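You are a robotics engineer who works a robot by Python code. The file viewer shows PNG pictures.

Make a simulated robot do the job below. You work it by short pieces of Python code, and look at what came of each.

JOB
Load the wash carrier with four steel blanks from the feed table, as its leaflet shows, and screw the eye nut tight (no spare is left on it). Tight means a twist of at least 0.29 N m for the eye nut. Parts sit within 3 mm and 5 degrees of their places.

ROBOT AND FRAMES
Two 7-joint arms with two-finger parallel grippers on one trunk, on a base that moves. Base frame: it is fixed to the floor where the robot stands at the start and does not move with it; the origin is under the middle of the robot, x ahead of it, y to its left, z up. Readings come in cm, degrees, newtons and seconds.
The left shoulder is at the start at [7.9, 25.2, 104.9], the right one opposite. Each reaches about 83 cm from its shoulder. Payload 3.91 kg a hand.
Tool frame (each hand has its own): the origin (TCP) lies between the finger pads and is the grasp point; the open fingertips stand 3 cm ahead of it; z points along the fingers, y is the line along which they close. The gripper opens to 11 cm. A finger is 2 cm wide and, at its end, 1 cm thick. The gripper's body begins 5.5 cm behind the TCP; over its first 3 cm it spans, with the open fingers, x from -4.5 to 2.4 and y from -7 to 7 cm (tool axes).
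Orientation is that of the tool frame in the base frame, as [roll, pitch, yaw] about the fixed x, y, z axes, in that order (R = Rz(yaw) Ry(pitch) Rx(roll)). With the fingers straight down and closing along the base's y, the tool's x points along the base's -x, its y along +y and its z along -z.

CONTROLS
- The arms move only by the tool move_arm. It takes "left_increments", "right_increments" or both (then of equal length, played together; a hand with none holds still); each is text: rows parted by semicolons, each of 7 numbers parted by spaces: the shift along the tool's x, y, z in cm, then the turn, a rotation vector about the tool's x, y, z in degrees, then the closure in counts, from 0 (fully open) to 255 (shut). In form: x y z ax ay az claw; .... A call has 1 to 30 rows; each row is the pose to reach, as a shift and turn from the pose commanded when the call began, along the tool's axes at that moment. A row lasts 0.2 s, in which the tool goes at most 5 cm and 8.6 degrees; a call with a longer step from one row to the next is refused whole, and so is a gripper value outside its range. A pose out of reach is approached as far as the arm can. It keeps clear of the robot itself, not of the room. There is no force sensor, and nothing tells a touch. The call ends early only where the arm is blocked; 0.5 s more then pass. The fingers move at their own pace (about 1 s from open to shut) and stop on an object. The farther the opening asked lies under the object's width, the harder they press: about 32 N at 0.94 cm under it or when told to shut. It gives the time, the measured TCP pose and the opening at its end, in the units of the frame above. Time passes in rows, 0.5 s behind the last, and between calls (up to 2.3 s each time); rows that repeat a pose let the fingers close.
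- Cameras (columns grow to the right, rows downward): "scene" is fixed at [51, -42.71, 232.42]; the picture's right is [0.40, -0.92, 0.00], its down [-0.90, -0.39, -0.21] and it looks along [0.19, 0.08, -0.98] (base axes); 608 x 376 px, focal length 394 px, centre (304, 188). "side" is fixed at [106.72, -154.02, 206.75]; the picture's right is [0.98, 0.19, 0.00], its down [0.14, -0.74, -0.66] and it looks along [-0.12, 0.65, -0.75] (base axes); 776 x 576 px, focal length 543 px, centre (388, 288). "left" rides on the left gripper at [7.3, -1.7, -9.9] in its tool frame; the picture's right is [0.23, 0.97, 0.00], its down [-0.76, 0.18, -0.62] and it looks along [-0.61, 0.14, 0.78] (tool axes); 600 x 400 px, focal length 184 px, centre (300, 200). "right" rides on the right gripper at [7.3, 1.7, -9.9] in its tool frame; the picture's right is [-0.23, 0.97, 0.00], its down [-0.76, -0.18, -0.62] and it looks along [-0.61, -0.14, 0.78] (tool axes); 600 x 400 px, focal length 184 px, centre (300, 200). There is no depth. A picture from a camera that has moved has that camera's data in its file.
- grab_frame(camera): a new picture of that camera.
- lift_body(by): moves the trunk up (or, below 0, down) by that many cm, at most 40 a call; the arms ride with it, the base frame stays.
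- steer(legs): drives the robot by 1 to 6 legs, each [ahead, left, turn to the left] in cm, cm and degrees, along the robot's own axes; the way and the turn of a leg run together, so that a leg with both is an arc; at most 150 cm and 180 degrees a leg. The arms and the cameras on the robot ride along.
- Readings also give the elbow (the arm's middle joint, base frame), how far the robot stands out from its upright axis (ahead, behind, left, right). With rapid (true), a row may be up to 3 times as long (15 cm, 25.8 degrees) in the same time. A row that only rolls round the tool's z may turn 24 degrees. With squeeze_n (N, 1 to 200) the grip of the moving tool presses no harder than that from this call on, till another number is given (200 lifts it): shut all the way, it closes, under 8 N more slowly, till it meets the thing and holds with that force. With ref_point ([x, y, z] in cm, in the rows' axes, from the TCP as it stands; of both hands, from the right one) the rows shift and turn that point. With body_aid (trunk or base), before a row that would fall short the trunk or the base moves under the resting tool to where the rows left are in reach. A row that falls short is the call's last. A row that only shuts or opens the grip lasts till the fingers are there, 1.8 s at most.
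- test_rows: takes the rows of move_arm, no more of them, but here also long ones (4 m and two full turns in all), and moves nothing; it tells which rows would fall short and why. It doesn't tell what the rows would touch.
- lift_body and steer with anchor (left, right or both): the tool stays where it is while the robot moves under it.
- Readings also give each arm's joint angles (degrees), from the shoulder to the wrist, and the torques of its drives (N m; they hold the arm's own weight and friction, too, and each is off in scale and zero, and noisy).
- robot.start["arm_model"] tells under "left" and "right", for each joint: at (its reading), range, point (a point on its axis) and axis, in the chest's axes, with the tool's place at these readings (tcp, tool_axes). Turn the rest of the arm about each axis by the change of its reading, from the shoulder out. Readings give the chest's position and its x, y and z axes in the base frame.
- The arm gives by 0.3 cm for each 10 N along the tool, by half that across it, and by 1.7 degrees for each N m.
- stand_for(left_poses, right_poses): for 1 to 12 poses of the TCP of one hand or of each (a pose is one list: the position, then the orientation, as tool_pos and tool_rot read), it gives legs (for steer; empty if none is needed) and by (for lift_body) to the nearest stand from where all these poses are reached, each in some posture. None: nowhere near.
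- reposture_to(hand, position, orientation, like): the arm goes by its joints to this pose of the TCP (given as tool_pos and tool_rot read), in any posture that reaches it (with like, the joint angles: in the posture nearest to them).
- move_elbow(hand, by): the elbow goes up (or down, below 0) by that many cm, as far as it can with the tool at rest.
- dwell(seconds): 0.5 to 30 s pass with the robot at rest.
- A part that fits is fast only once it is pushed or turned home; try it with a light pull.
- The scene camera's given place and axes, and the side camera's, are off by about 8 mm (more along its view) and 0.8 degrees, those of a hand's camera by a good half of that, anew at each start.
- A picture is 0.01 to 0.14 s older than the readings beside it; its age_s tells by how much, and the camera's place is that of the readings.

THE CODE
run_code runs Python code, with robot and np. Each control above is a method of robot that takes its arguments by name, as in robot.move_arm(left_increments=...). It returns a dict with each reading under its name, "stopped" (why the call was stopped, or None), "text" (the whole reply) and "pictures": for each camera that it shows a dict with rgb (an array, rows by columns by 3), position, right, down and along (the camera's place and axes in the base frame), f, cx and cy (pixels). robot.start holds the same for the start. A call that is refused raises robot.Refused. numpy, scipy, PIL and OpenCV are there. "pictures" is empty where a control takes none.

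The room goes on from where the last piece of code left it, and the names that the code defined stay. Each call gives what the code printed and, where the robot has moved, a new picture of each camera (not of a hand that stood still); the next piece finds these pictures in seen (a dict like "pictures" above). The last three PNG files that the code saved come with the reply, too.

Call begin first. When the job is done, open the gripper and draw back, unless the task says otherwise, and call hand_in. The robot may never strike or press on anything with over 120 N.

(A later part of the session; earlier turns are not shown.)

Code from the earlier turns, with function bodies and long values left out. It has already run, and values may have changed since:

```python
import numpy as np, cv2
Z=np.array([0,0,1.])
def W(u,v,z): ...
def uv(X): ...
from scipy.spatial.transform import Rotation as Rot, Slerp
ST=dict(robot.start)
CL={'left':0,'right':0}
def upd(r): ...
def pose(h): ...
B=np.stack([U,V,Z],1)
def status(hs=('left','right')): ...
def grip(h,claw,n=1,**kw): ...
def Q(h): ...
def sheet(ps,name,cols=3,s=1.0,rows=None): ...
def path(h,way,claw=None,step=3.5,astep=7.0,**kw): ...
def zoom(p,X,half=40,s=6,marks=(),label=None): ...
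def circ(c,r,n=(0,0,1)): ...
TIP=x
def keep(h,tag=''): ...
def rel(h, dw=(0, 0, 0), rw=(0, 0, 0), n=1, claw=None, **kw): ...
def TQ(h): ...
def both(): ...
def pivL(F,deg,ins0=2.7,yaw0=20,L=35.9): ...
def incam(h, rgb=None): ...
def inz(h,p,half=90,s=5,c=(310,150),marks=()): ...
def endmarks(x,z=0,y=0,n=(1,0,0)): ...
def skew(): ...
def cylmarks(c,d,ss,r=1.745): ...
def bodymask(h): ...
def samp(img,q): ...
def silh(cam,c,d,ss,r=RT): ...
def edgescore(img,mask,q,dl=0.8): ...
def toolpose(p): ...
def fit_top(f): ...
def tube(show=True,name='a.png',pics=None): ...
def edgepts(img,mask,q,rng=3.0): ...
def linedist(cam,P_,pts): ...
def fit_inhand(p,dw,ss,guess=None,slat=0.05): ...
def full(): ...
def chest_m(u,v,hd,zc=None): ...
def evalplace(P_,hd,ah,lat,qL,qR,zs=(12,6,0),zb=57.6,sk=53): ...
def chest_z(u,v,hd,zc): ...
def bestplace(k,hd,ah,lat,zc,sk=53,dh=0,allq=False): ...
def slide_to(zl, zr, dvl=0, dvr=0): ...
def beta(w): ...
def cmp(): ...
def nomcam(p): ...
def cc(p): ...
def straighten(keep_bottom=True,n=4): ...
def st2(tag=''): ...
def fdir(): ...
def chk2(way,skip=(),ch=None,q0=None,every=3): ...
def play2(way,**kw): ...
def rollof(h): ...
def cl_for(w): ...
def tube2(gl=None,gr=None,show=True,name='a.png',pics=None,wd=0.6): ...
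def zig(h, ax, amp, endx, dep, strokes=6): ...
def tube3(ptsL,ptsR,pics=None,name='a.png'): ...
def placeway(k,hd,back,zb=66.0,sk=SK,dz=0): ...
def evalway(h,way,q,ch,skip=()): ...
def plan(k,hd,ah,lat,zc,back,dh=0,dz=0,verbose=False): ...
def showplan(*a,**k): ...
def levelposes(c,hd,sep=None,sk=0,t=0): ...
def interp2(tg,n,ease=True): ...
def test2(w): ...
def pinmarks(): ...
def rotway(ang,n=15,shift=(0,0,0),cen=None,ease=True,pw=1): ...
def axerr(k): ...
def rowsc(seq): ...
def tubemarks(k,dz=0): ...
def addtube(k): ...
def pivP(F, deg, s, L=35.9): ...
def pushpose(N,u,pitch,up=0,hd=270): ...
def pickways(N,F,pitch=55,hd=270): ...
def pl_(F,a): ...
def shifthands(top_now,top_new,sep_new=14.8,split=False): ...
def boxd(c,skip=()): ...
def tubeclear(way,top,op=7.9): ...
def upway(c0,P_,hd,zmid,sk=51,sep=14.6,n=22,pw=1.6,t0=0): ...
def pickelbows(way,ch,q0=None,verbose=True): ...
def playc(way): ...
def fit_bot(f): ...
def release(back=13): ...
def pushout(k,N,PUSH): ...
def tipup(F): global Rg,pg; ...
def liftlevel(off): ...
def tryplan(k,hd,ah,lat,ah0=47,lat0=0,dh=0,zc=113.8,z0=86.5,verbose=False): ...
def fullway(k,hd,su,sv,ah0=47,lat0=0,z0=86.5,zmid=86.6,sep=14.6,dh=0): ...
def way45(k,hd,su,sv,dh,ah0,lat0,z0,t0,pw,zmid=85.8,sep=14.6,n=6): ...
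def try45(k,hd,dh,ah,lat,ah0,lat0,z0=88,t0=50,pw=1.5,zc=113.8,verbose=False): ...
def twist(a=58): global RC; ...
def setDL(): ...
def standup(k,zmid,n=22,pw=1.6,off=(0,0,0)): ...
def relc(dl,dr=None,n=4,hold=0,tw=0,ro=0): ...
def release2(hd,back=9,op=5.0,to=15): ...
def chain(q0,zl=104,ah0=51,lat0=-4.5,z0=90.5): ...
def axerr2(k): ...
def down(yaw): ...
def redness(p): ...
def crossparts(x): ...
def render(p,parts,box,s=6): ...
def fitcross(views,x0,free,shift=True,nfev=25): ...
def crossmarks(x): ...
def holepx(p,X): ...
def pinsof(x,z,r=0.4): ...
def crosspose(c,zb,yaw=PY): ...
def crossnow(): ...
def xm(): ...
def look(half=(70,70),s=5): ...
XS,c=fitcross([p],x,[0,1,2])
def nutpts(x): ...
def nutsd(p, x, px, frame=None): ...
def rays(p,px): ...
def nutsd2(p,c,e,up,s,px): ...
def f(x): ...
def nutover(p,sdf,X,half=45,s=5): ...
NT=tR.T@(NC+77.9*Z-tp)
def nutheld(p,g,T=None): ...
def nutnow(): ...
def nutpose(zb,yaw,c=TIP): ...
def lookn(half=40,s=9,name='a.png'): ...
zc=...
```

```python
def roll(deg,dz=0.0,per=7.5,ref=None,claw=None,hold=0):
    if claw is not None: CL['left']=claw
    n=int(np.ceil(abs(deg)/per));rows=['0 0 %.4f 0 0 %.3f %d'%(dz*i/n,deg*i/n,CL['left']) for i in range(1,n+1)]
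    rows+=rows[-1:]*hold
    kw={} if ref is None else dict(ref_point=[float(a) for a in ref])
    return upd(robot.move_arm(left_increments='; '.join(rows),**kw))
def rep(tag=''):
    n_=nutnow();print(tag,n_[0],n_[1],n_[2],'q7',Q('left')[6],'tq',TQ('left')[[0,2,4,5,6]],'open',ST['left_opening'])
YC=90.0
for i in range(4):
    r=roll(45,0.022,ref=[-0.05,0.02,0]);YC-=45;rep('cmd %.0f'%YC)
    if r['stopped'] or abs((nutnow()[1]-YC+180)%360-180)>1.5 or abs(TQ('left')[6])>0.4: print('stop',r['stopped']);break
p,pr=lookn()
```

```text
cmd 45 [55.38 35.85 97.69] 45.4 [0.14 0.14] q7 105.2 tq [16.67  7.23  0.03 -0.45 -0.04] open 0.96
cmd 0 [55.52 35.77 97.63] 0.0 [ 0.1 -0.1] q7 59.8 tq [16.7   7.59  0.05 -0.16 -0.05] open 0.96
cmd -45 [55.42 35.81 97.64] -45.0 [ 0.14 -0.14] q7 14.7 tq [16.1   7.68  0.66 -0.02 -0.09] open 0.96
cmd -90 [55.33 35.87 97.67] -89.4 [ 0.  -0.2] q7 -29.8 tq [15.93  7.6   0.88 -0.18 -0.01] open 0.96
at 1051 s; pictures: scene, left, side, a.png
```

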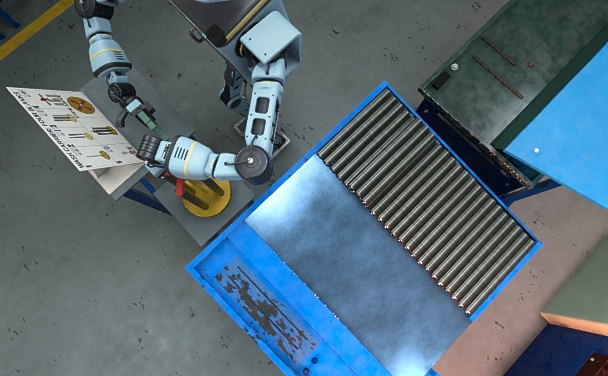

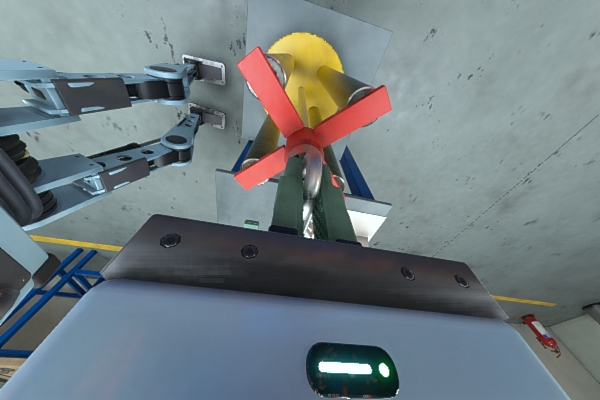

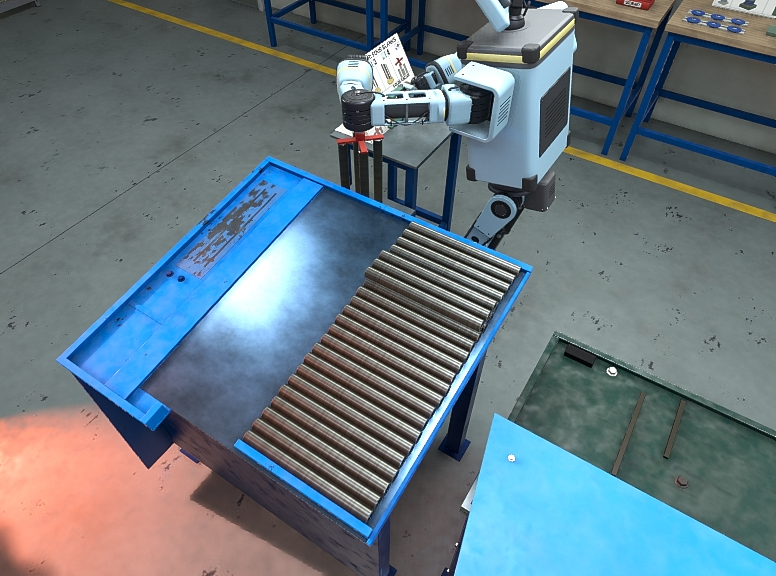

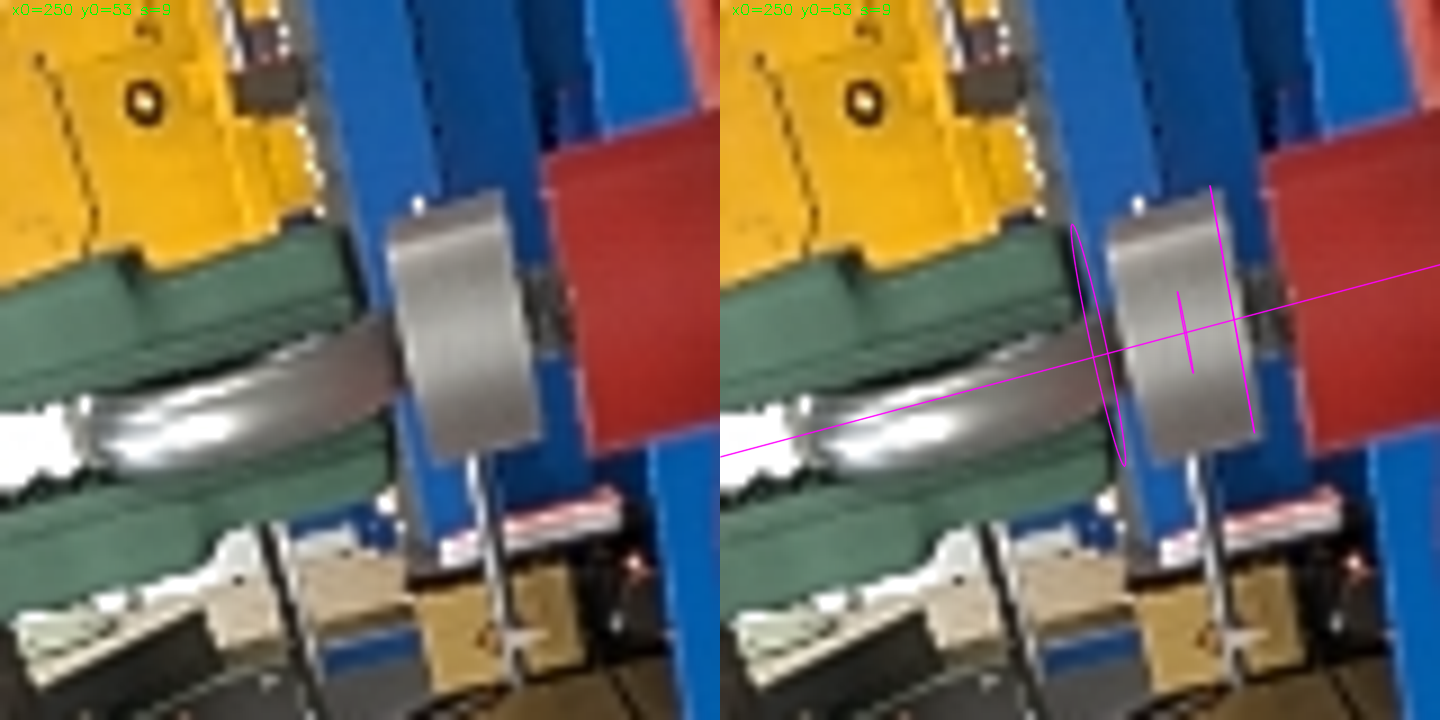

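```python
t=robot.test_rows(left_increments='0 0 0 0 0 30 255; 0 0 0 0 0 60 255; 0 0 0 0 0 90 255; 0 0 0 0 0 120 255'); print(t['text'][:500])
for i in range(2):
    r=roll(45,0.022,ref=[-0.05,0.02,0]);YC-=45;rep('cmd %.0f'%YC)
    if r['stopped'] or abs((nutnow()[1]-YC+180)%360-180)>1.5 or abs(TQ('left')[6])>0.4: print('stop',r['stopped']);break
pa=keep('right')
for i in range(3):
    r=rel('left',(0,0,0.2),n=1); rep('pull')
pb=keep('right')
r=rel('left',(0,0,-0.3),n=1); rep('neutral')
sheet([zoom(q,np.array([290.,90.]),half=40,s=9) for q in (pa,pb)],'a.png',cols=2)
```

```text
every row is in reach
cmd -135 [55.42 35.83 97.51] -134.6 [-0.21 -0.07] q7 -75.0 tq [14.95  6.87  1.12 -0.77 -0.06] open 0.96
cmd -180 [55.37 35.83 97.5 ] -180.0 [-0.2  0.1] q7 -120.1 tq [15.45  6.38  0.64 -0.83 -0.05] open 0.96
pull [55.37 35.82 97.5 ] -180.0 [-0.2  0.1] q7 -120.1 tq [18.16  7.84  1.11 -1.11 -0.15] open 0.96
pull [55.37 35.82 97.5 ] -180.0 [-0.2 -0. ] q7 -120.1 tq [19.95  9.63  0.77 -0.77  0.  ] open 0.96
pull [55.37 35.81 97.5 ] -180.0 [-0.2 -0. ] q7 -119.9 tq [21.27  9.93  1.08 -1.21  0.05] open 0.96
neutral [55.37 35.81 97.5 ] -180.0 [-0.2 -0. ] q7 -120.1 tq [18.38  8.29  0.88 -1.03 -0.07] open 0.96
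at 1056 s; pictures: scene, left, side, a.png
```

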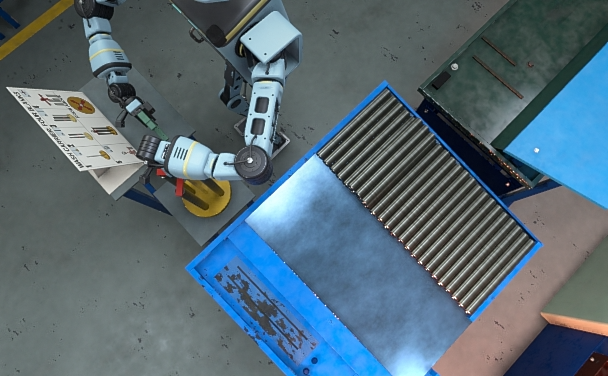

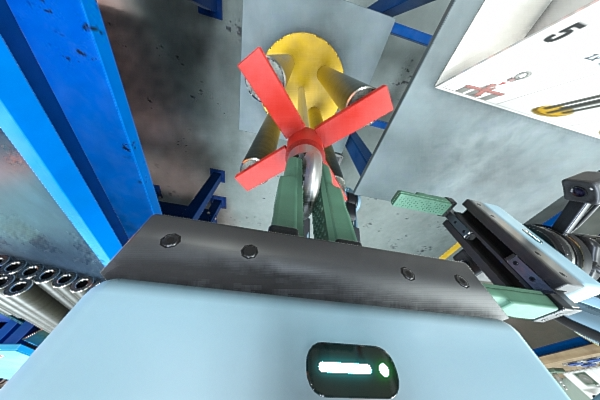

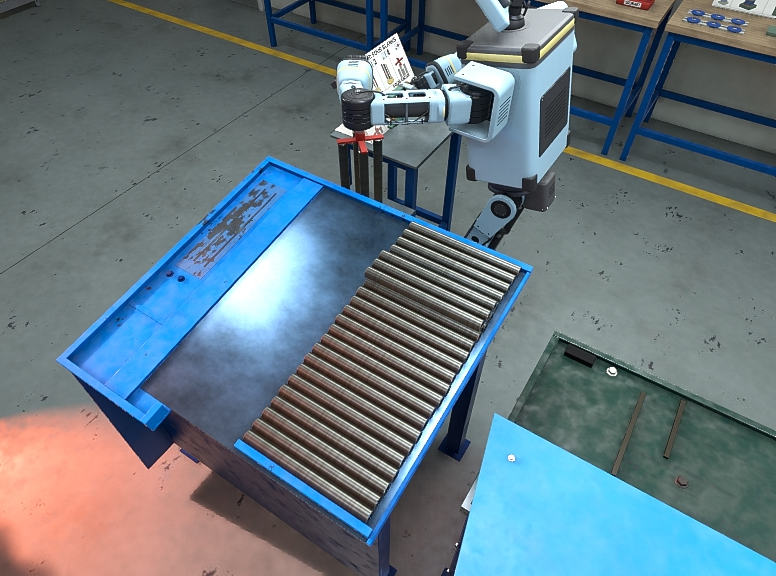

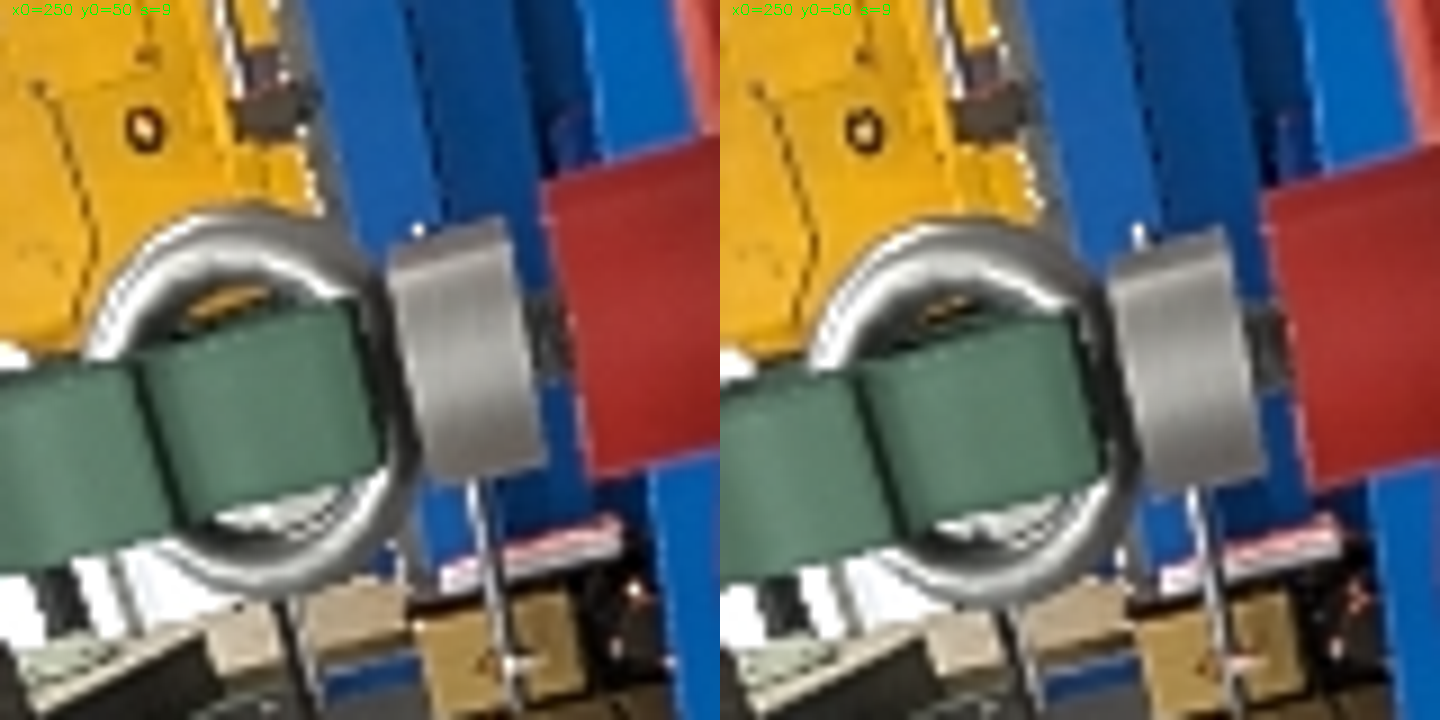

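```python
NT=np.array([0,0,5.11]); AXuv=np.array([55.42,35.86])
ZN=97.5   # nut underside (model)
def regrip(back=180):
    global YC
    grip('left',cl_for(6.6),4)
    roll(-back,0,per=20); YC+=back
    for k in range(2):
        tp,tR=pose('left'); e=np.r_[AXuv,ZN+5.11-0.05]-B.T@tp
        rv=B.T@Rot.from_matrix(down(YC)@tR.T).as_rotvec(degrees=True)
        if np.abs(e).max()<0.09 and np.abs(rv).max()<0.6: break
        rel('left',e*(1 if k==0 else 0.6),rv*(np.abs(rv)>0.45),n=1)
    rep('free')
    grip('left',cl_for(1.8),3); grip('left',255,5,squeeze_n=10); grip('left',255,2,squeeze_n=200); rep('gripped')
def stroke(total=180,inc=15,lim=-0.2,verbose=False):
    global YC,ZN
    tq=[]
    for i in range(int(round(total/inc))):
        r=roll(inc,0.2*inc/360); YC-=inc; ZN-=0.2*inc/360
        lag=(nutnow()[1]-YC+180)%360-180; tq.append((round(lag,1),float(TQ('left')[6])))
        if verbose: rep('cmd %.0f'%YC)
        if r['stopped'] or lag>1.3 or TQ('left')[6]<lim or ST['left_opening']>1.03:
            print(tq); rep('RISE at cmd %.0f'%YC); return True
    print(tq); rep('end'); return False
regrip(); pa=keep('right'); done=stroke(); pb=keep('right')
if not done:
    regrip(); done=stroke()
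pc=keep('right')
sheet([zoom(q,np.array([295.,90.]),half=32,s=9) for q in (pa,pb,pc)],'a.png',cols=3)
```

```text
free [55.25 35.96 97.32] 0.0 [-0.1  0.1] q7 59.8 tq [18.37  8.51  0.09  0.02  0.04] open 6.6
gripped [55.26 35.91 97.34] 0.0 [-0.1  0. ] q7 59.8 tq [18.23  8.48  0.23 -0.05  0.02] open 0.98
[(0.0, -0.05), (0.1, 0.08), (0.0, -0.08), (-0.1, 0.04), (0.0, -0.09), (0.0, -0.03), (0.0, -0.01), (0.1, -0.12), (0.0, -0.02), (-0.1, -0.11), (0.0, -0.09), (0.0, -0.02)]
end [55.48 35.78 97.34] 180.0 [-0.  -0.1] q7 -120.4 tq [18.57  9.17 -0.53  0.32 -0.02] open 0.97
free [55.36 35.77 97.29] 0.0 [-0.2 -0. ] q7 59.8 tq [18.09  8.4   0.23 -0.03 -0.05] open 6.68
gripped [55.36 35.77 97.29] 0.0 [-0.2 -0. ] q7 59.8 tq [18.4   8.62  0.22 -0.07  0.  ] open 1.01
[(0.0, -0.08), (0.1, 0.01), (-0.4, -0.06), (-0.1, -0.15), (0.0, -0.07), (0.0, -0.07), (0.0, -0.08), (0.1, -0.1), (0.4, -0.06), (-0.1, -0.09), (0.0, -0.01), (0.0, -0.05)]
end [55.45 35.82 97.2 ] 180.0 [ 0.1 -0.1] q7 -120.2 tq [18.61  8.9  -0.44  0.03 -0.05] open 1.01
at 1090 s; pictures: scene, left, side, a.png
```

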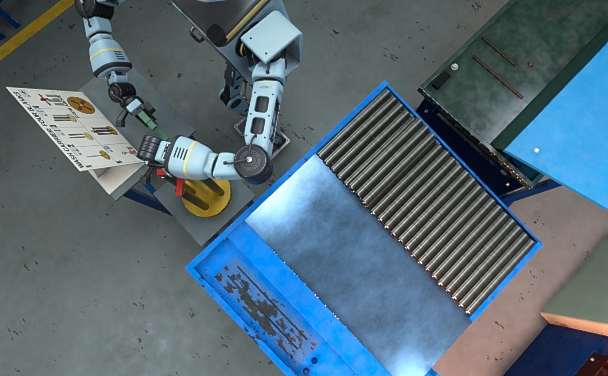

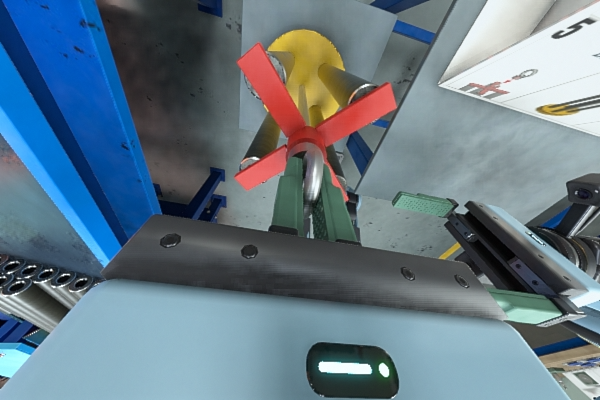

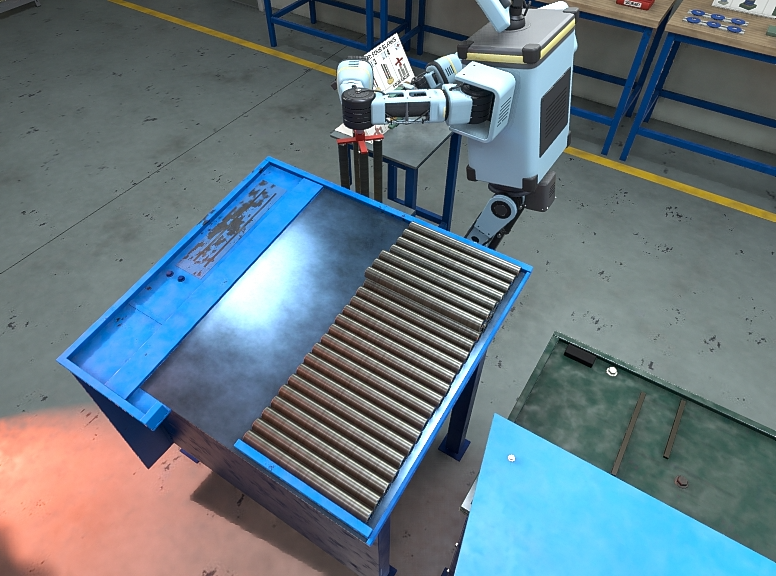

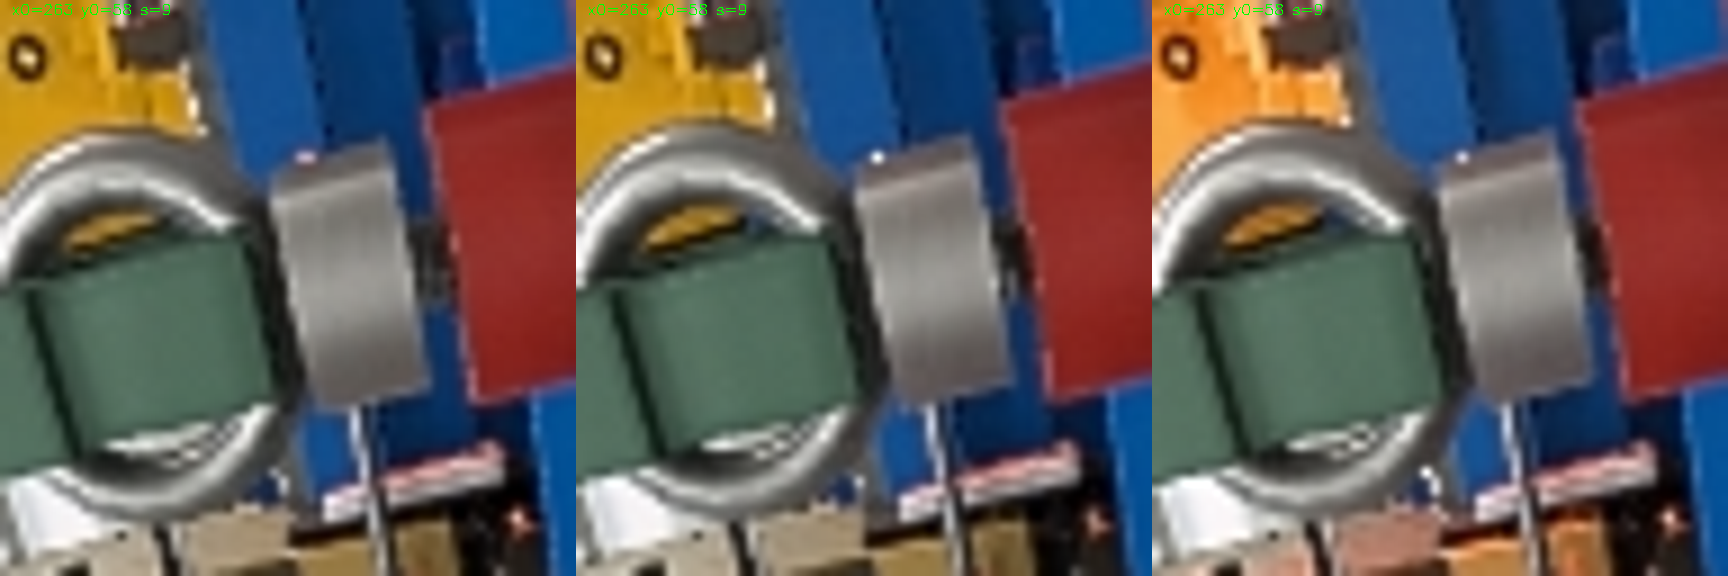

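```python
def stroke(total=180,inc=15,lim=-0.2,verbose=False):
    global YC,ZN
    tq=[];o0=ST['left_opening']
    for i in range(int(round(total/inc))):
        r=roll(inc,0.175*inc/360); YC-=inc; ZN-=0.175*inc/360
        lag=(nutnow()[1]-YC+180)%360-180; tq.append((round(lag,1),float(TQ('left')[6])))
        if verbose: rep('cmd %.0f'%YC)
        if r['stopped'] or lag>1.3 or TQ('left')[6]<lim or ST['left_opening']>o0+0.07:
            print(tq); rep('RISE at cmd %.0f'%YC); return True
    print(tq); rep('end'); return False
ims=[]
for k in range(3):
    regrip(); done=stroke(inc=15 if k<2 else 10); ims.append(keep('right'))
    if done: break
sheet([zoom(q,np.array([295.,90.]),half=32,s=9) for q in ims],'a.png',cols=3)
```

```text
free [55.48 35.83 97.27] -0.0 [0.4 0.1] q7 59.6 tq [18.44  8.61  0.21 -0.15  0.01] open 6.62
gripped [55.48 35.84 97.27] -0.0 [0.4 0.1] q7 59.6 tq [18.44  8.35  0.2   0.02  0.  ] open 0.99
[(0.0, -0.07), (0.1, -0.1), (0.0, -0.06), (-0.1, -0.01), (0.2, -0.03), (0.0, -0.08), (0.0, -0.1), (0.1, -0.04), (0.0, -0.06), (-0.1, -0.02), (0.0, -0.13), (0.0, 0.06)]
end [55.43 35.84 97.17] 180.0 [-0.1  0. ] q7 -120.1 tq [16.71  7.5   0.13 -0.03  0.06] open 0.98
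free [55.48 36.   97.05] 0.0 [-0.2 -0.2] q7 60.3 tq [19.08  8.91  0.18 -0.15  0.11] open 6.58
gripped [55.47 35.83 97.15] 0.6 [-0.2 -0. ] q7 60.2 tq [17.9   8.84  0.38  0.54  0.1 ] open 0.99
[(0.0, -0.07), (0.1, -0.06), (0.0, -0.05), (0.2, -0.07), (0.7, -0.05), (0.6, -0.09), (0.0, -0.04), (0.6, -0.09), (0.4, -0.03), (-0.1, -0.06), (0.0, -0.03), (0.6, 0.05)]
end [55.41 35.77 97.06] -179.4 [ 0.2 -0.1] q7 -120.2 tq [17.26  8.57  0.71  0.15  0.05] open 0.99
free [55.44 35.97 97.18] 0.0 [-0.1 -0.1] q7 60.1 tq [18.56  8.53  0.15 -0.06  0.12] open 6.6
gripped [55.33 35.84 97.07] 0.0 [-0.1 -0. ] q7 60.0 tq [18.18  8.94  0.15  0.02 -0.03] open 0.97
[(0.3, -0.05), (0.1, -0.09), (0.1, 0.01), (0.3, -0.06), (0.5, -0.04), (-0.1, -0.08), (0.4, -0.07), (-0.3, 0.04), (0.0, -0.13), (0.3, -0.07), (0.1, -0.04), (0.1, -0.04), (0.3, -0.07), (-0.3, 0.05), (0.2, -0.07), (-0.1, 0.08), (-0.2, -0.08), (0.0, -0.07)]
end [55.55 35.77 97.05] -180.0 [ 0.1 -0.1] q7 -119.9 tq [21.88 12.04  0.23  0.58 -0.07] open 0.96
at 1147 s; pictures: scene, side, a.png
```

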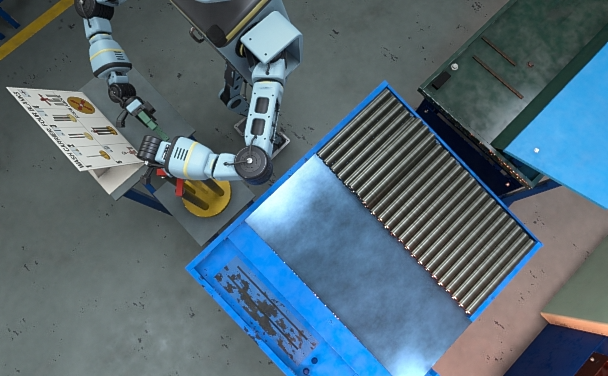

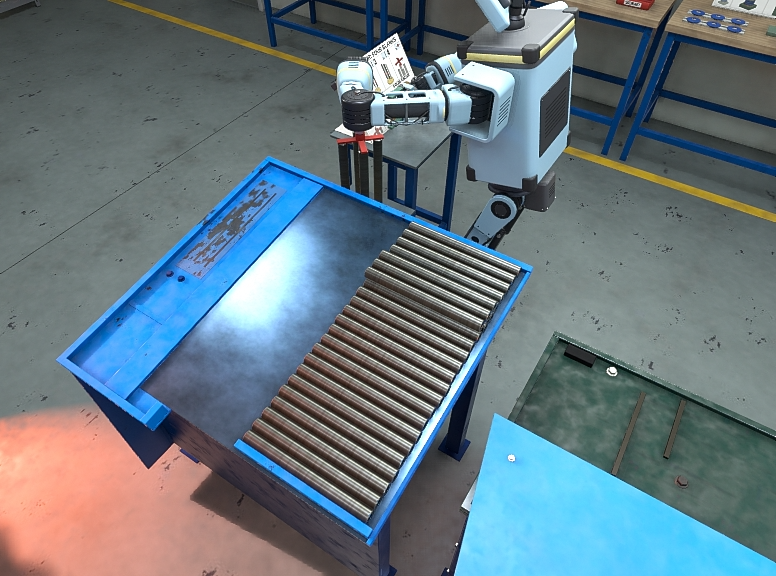

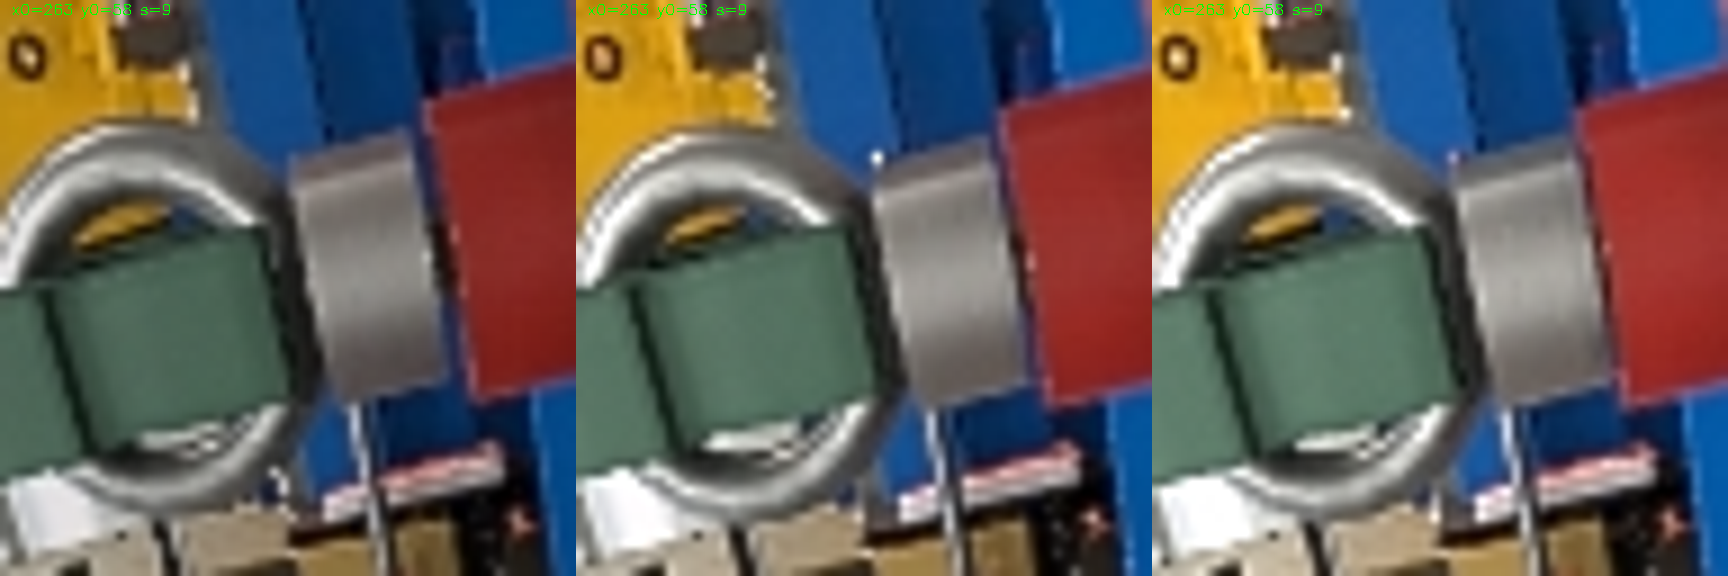

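```python
ims=[]
for k in range(2):
    regrip(); done=stroke(inc=7.5); ims.append(keep('right'))
    if done: break
sheet([zoom(q,np.array([295.,90.]),half=32,s=9) for q in ims],'a.png',cols=3)
```

```text
free [55.38 35.77 97.08] 0.0 [-0.1  0.2] q7 59.6 tq [18.25  8.55  0.07  0.04  0.05] open 6.6
gripped [55.45 35.76 97.14] 0.0 [-0.1 -0. ] q7 60.0 tq [17.89  8.19  0.11  0.01  0.  ] open 0.99
[(0.0, -0.06), (0.0, 0.05), (0.1, 0.04), (0.1, -0.03), (0.2, -0.06), (0.0, -0.02), (0.2, -0.04), (-0.1, -0.11), (-0.1, -0.05), (0.0, -0.12), (0.0, -0.09), (0.0, -0.06), (0.0, 0.02), (0.0, -0.01), (0.3, -0.05), (0.1, 0.02), (0.2, -0.06), (-0.4, -0.1), (0.2, -0.07), (0.2, -0.07), (-0.1, -0.03), (0.2, -0.06), (0.5, 0.04), (0.6, -0.07)]
end [55.32 35.84 96.94] -179.4 [-0.  0.] q7 -120.1 tq [19.1   8.98  0.28 -0.64 -0.07] open 0.99
free [55.39 35.8  96.91] -0.0 [-0.1 -0.2] q7 59.9 tq [18.73  8.94  0.18 -0.06  0.01] open 6.57
gripped [55.4  35.77 96.91] 0.0 [-0.1 -0. ] q7 59.9 tq [18.43  8.42 -0.04  0.02  0.1 ] open 0.97
[(0.0, -0.06), (0.5, -0.13), (0.1, -0.02), (0.1, -0.08), (-0.2, -0.05), (0.4, -0.14), (0.2, -0.11), (-0.1, -0.1), (-0.1, -0.13), (0.0, -0.07), (0.5, -0.08), (0.6, -0.1), (0.0, -0.23)]
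RISE at cmd -98 [55.48 35.71 96.9 ] -97.5 [0.11 0.09] q7 -37.5 tq [17.28  8.55  0.61  0.02 -0.23] open 0.97
at 1185 s; pictures: scene, left, side, a.png
```

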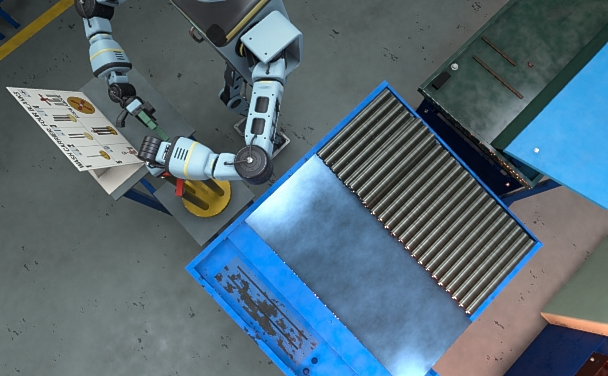

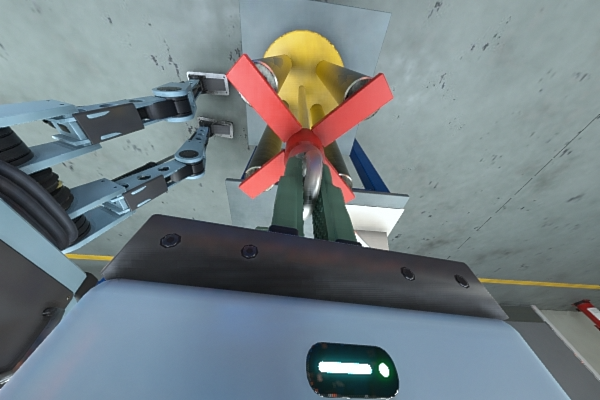

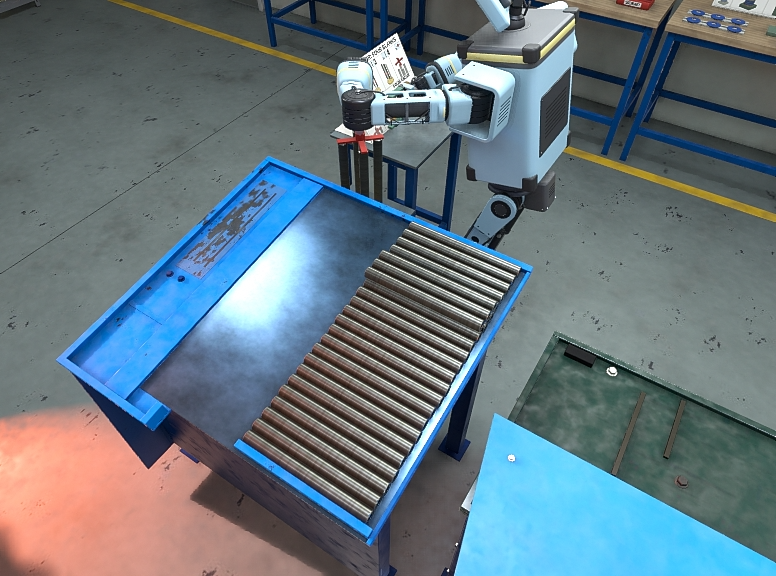

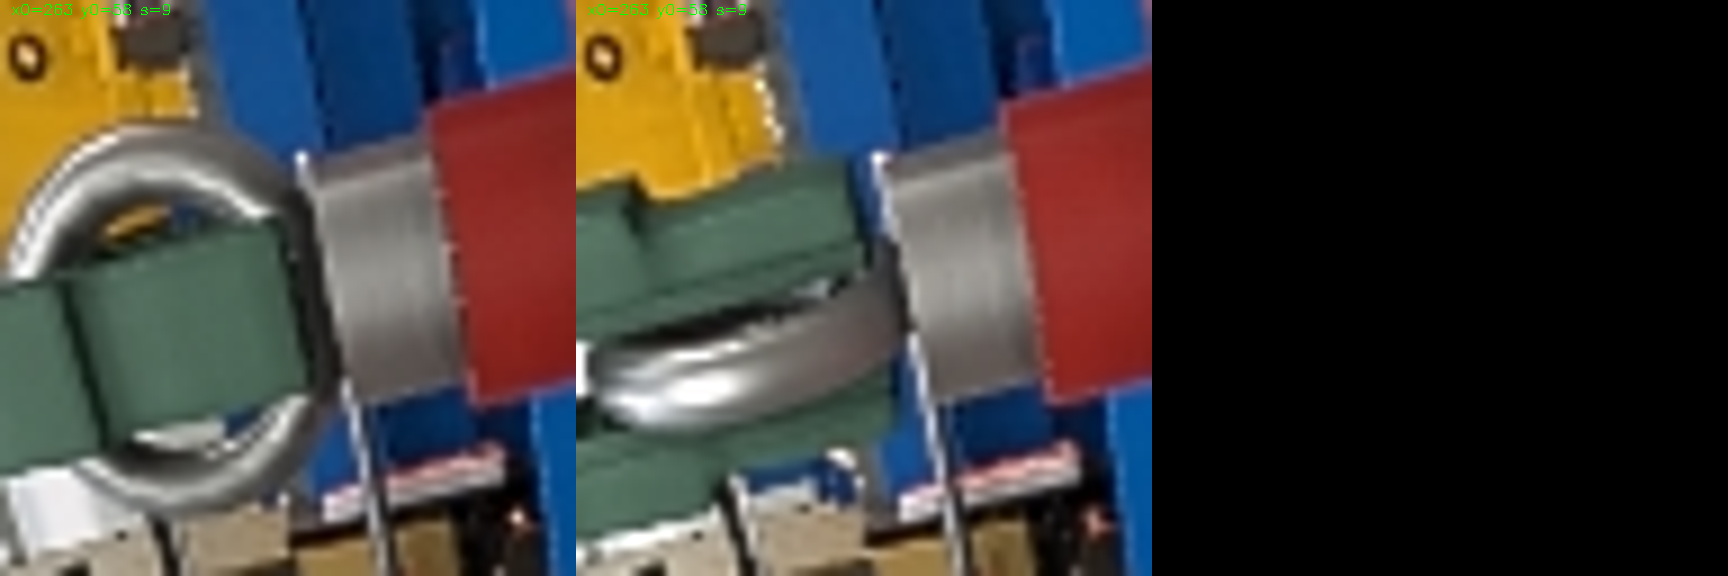

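```python
def tq7(n=3):
    v=[TQ('left')[6]]
    for i in range(n):
        upd(robot.dwell(seconds=0.5)); v.append(TQ('left')[6])
    return np.array(v)
TL=[]
print('now',tq7())
for i in range(12):
    r=roll(3,0.0015); YC-=3
    v=tq7(2); lag=(nutnow()[1]-YC+180)%360-180
    TL.append((YC,v.mean(),lag,ST['left_opening'])); print(YC,v,round(v.mean(),2),'lag',round(lag,1),'q7',Q('left')[6],'open',ST['left_opening'])
    if r['stopped'] or v.mean()<-0.55 or ST['left_opening']>1.12: break
p=keep('left');pr=keep('right')
sheet([zoom(p,TIP,half=100,s=4,marks=crossmarks(XS)),zoom(pr,np.array([295.,90.]),half=50,s=8)],'a.png',cols=2)
```

```text
now [-0.23 -0.2  -0.24 -0.16]
-100.5 [-0.17 -0.26 -0.25] -0.23 lag 0.7 q7 -40.4 open 0.97
-103.5 [-0.3  -0.35 -0.25] -0.3 lag 0.7 q7 -43.5 open 0.97
-106.5 [-0.34 -0.32 -0.37] -0.34 lag 0.2 q7 -46.3 open 0.97
-109.5 [-0.51 -0.43 -0.38] -0.44 lag 0.9 q7 -49.1 open 0.97
-112.5 [-0.39 -0.42 -0.48] -0.43 lag 0.8 q7 -52.0 open 0.97
-115.5 [-0.5  -0.46 -0.4 ] -0.45 lag 0.7 q7 -55.2 open 0.97
-118.5 [-0.57 -0.56 -0.49] -0.54 lag 1.2 q7 -58.0 open 0.97
-121.5 [-0.6  -0.56 -0.55] -0.57 lag 0.8 q7 -61.0 open 0.97
at 1198 s; pictures: scene, left, side, a.png
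```

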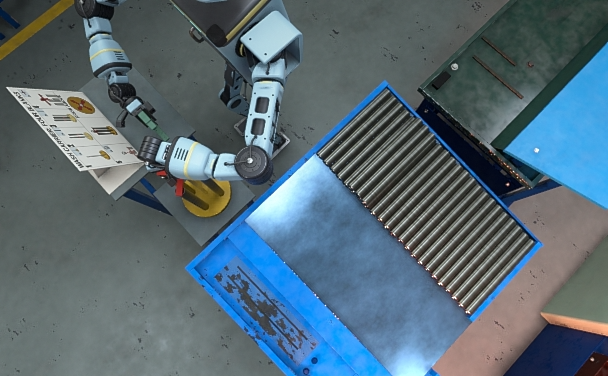

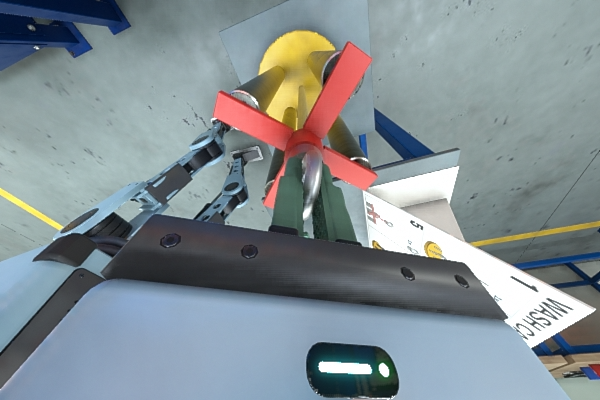

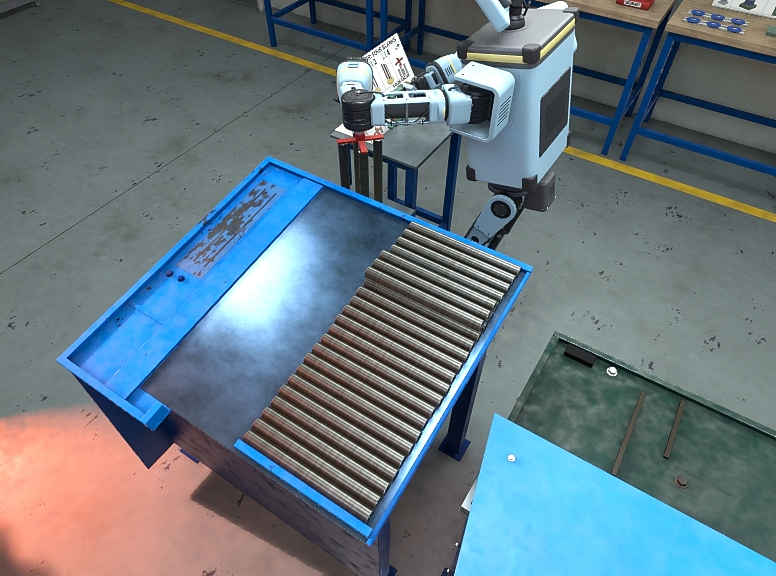

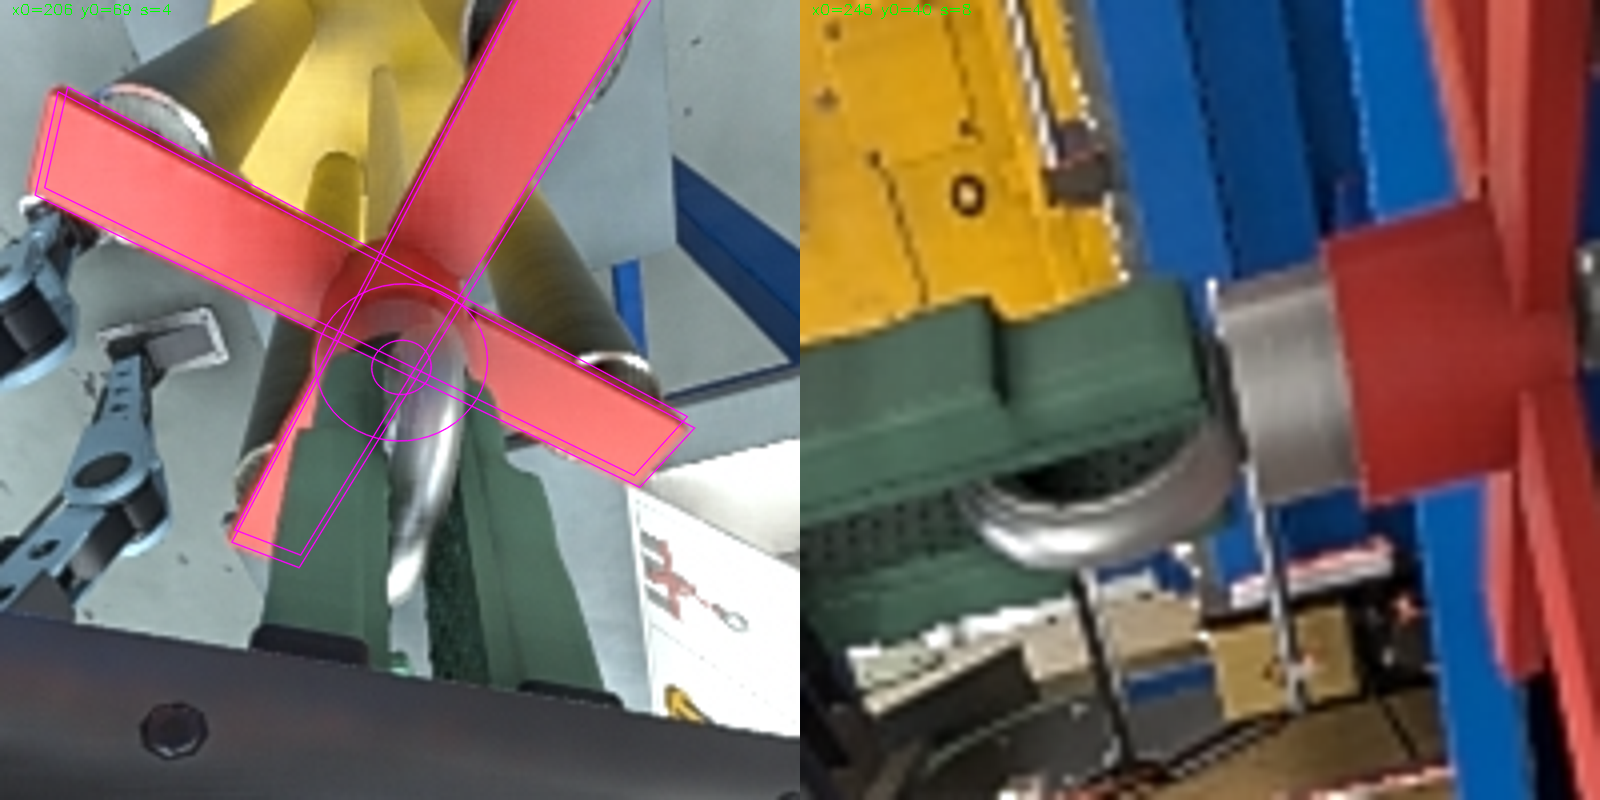

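```python
r=roll(2,0.001); YC-=2; v=tq7(4); print('final',v,v.mean(),nutnow(),Q('left')[6])
r=roll(-0.8); YC+=0.8; print('eased',tq7(2),Q('left')[6])
grip('left',cl_for(3.0),3); v0=tq7(5); print('open',v0,v0.mean(),Q('left')[6]); pa=keep('left')
grip('left',255,5,squeeze_n=10); grip('left',255,2,squeeze_n=200); v=tq7(3); print('regripped',v,v.mean(),Q('left')[6],ST['left_opening'])
for i in range(4):
    r=roll(0.6); YC-=0.6; v=tq7(3); print(YC,v,round(v.mean(),2),'q7',Q('left')[6],ST['left_opening'])
    if v.mean()<-0.5: break
```

```text
final [-0.65 -0.61 -0.53 -0.52 -0.48] -0.558 (array([55.41, 35.67, 96.97]), -122.7, array([0.05, 0.08])) -63.1
eased [-0.22 -0.2  -0.29] -62.8
open [ 0.    0.05  0.   -0.02  0.03  0.  ] 0.01 -63.1
regripped [-0.01 -0.12 -0.19 -0.14] -0.115 -62.7 0.96
-123.3 [-0.52 -0.5  -0.44 -0.38] -0.46 q7 -62.9 0.96
-123.89999999999999 [-0.61 -0.55 -0.42 -0.43] -0.5 q7 -63.2 0.96
at 1214 s; pictures: scene, side
```

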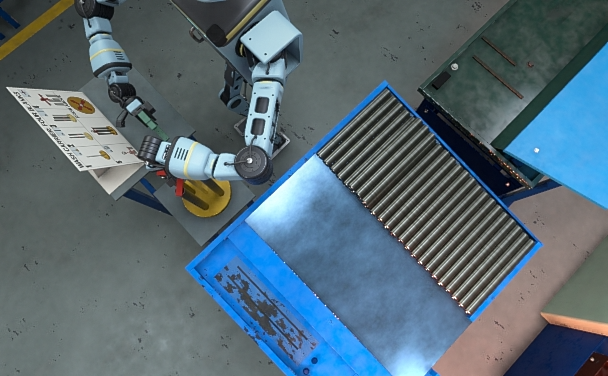

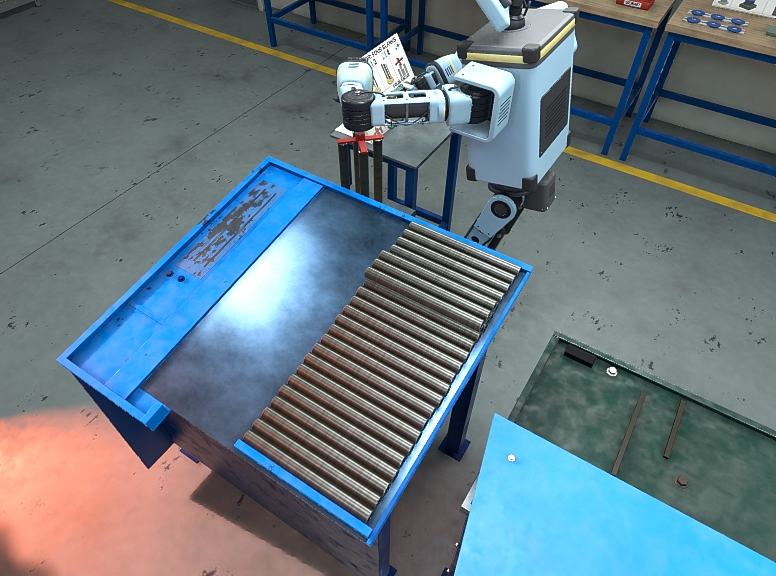

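```python
r=roll(-0.7); YC+=0.7
grip('left',cl_for(7.0),4)
r=rel('left',(0,0,8),n=5)
r=roll(-60,0,per=20); r=roll(-60,0,per=20); status()
p=keep('left');pr=keep('right')
XF,c=fitcross([p],XS.copy(),[0,1,2]);print(XF[:3],XS[:3])
sheet([zoom(p,TIP,half=80,s=5,marks=crossmarks(XS)),zoom(pr,np.array([300.,100.]),half=100,s=4)],'a.png',cols=2)
```

```text
t 1219.3 robot uv [101.25  57.43] head_uv 179.2 trunk [-49.6, 1.8] out [51.8, 28.0, 53.5, 45.9] chest [101.58  57.33 124.77]
left p [ 55.51  35.86 109.97] x [ 0.999 -0.052 -0.005] y [-0.052 -0.999  0.007] z [-0.006 -0.007 -1.   ] open 7.0 
   q [111.1, 45.0, -94.7, 104.2, 96.8, -90.5, 56.7] tq [18.54, -1.32, 8.68, -0.92, 0.16, -0.09, -0.01] elbow [ 73.66  10.93 128.41]
right p [59.85 52.06 99.56] x [-1.    -0.002 -0.003] y [ 0.003  0.    -1.   ] z [ 0.002 -1.     0.   ] open 11.0 
   q [72.2, 29.8, -93.5, 92.7, 5.8, 27.9, -36.1] tq [21.27, -0.62, 8.26, 3.01, 0.35, 0.81, -0.13] elbow [ 73.46  96.24 109.25]
[55.51706775 35.87438186 45.00808426] [55.41687964 35.87338745 45.21403023]
at 1219 s; pictures: scene, left, side, a.png
```

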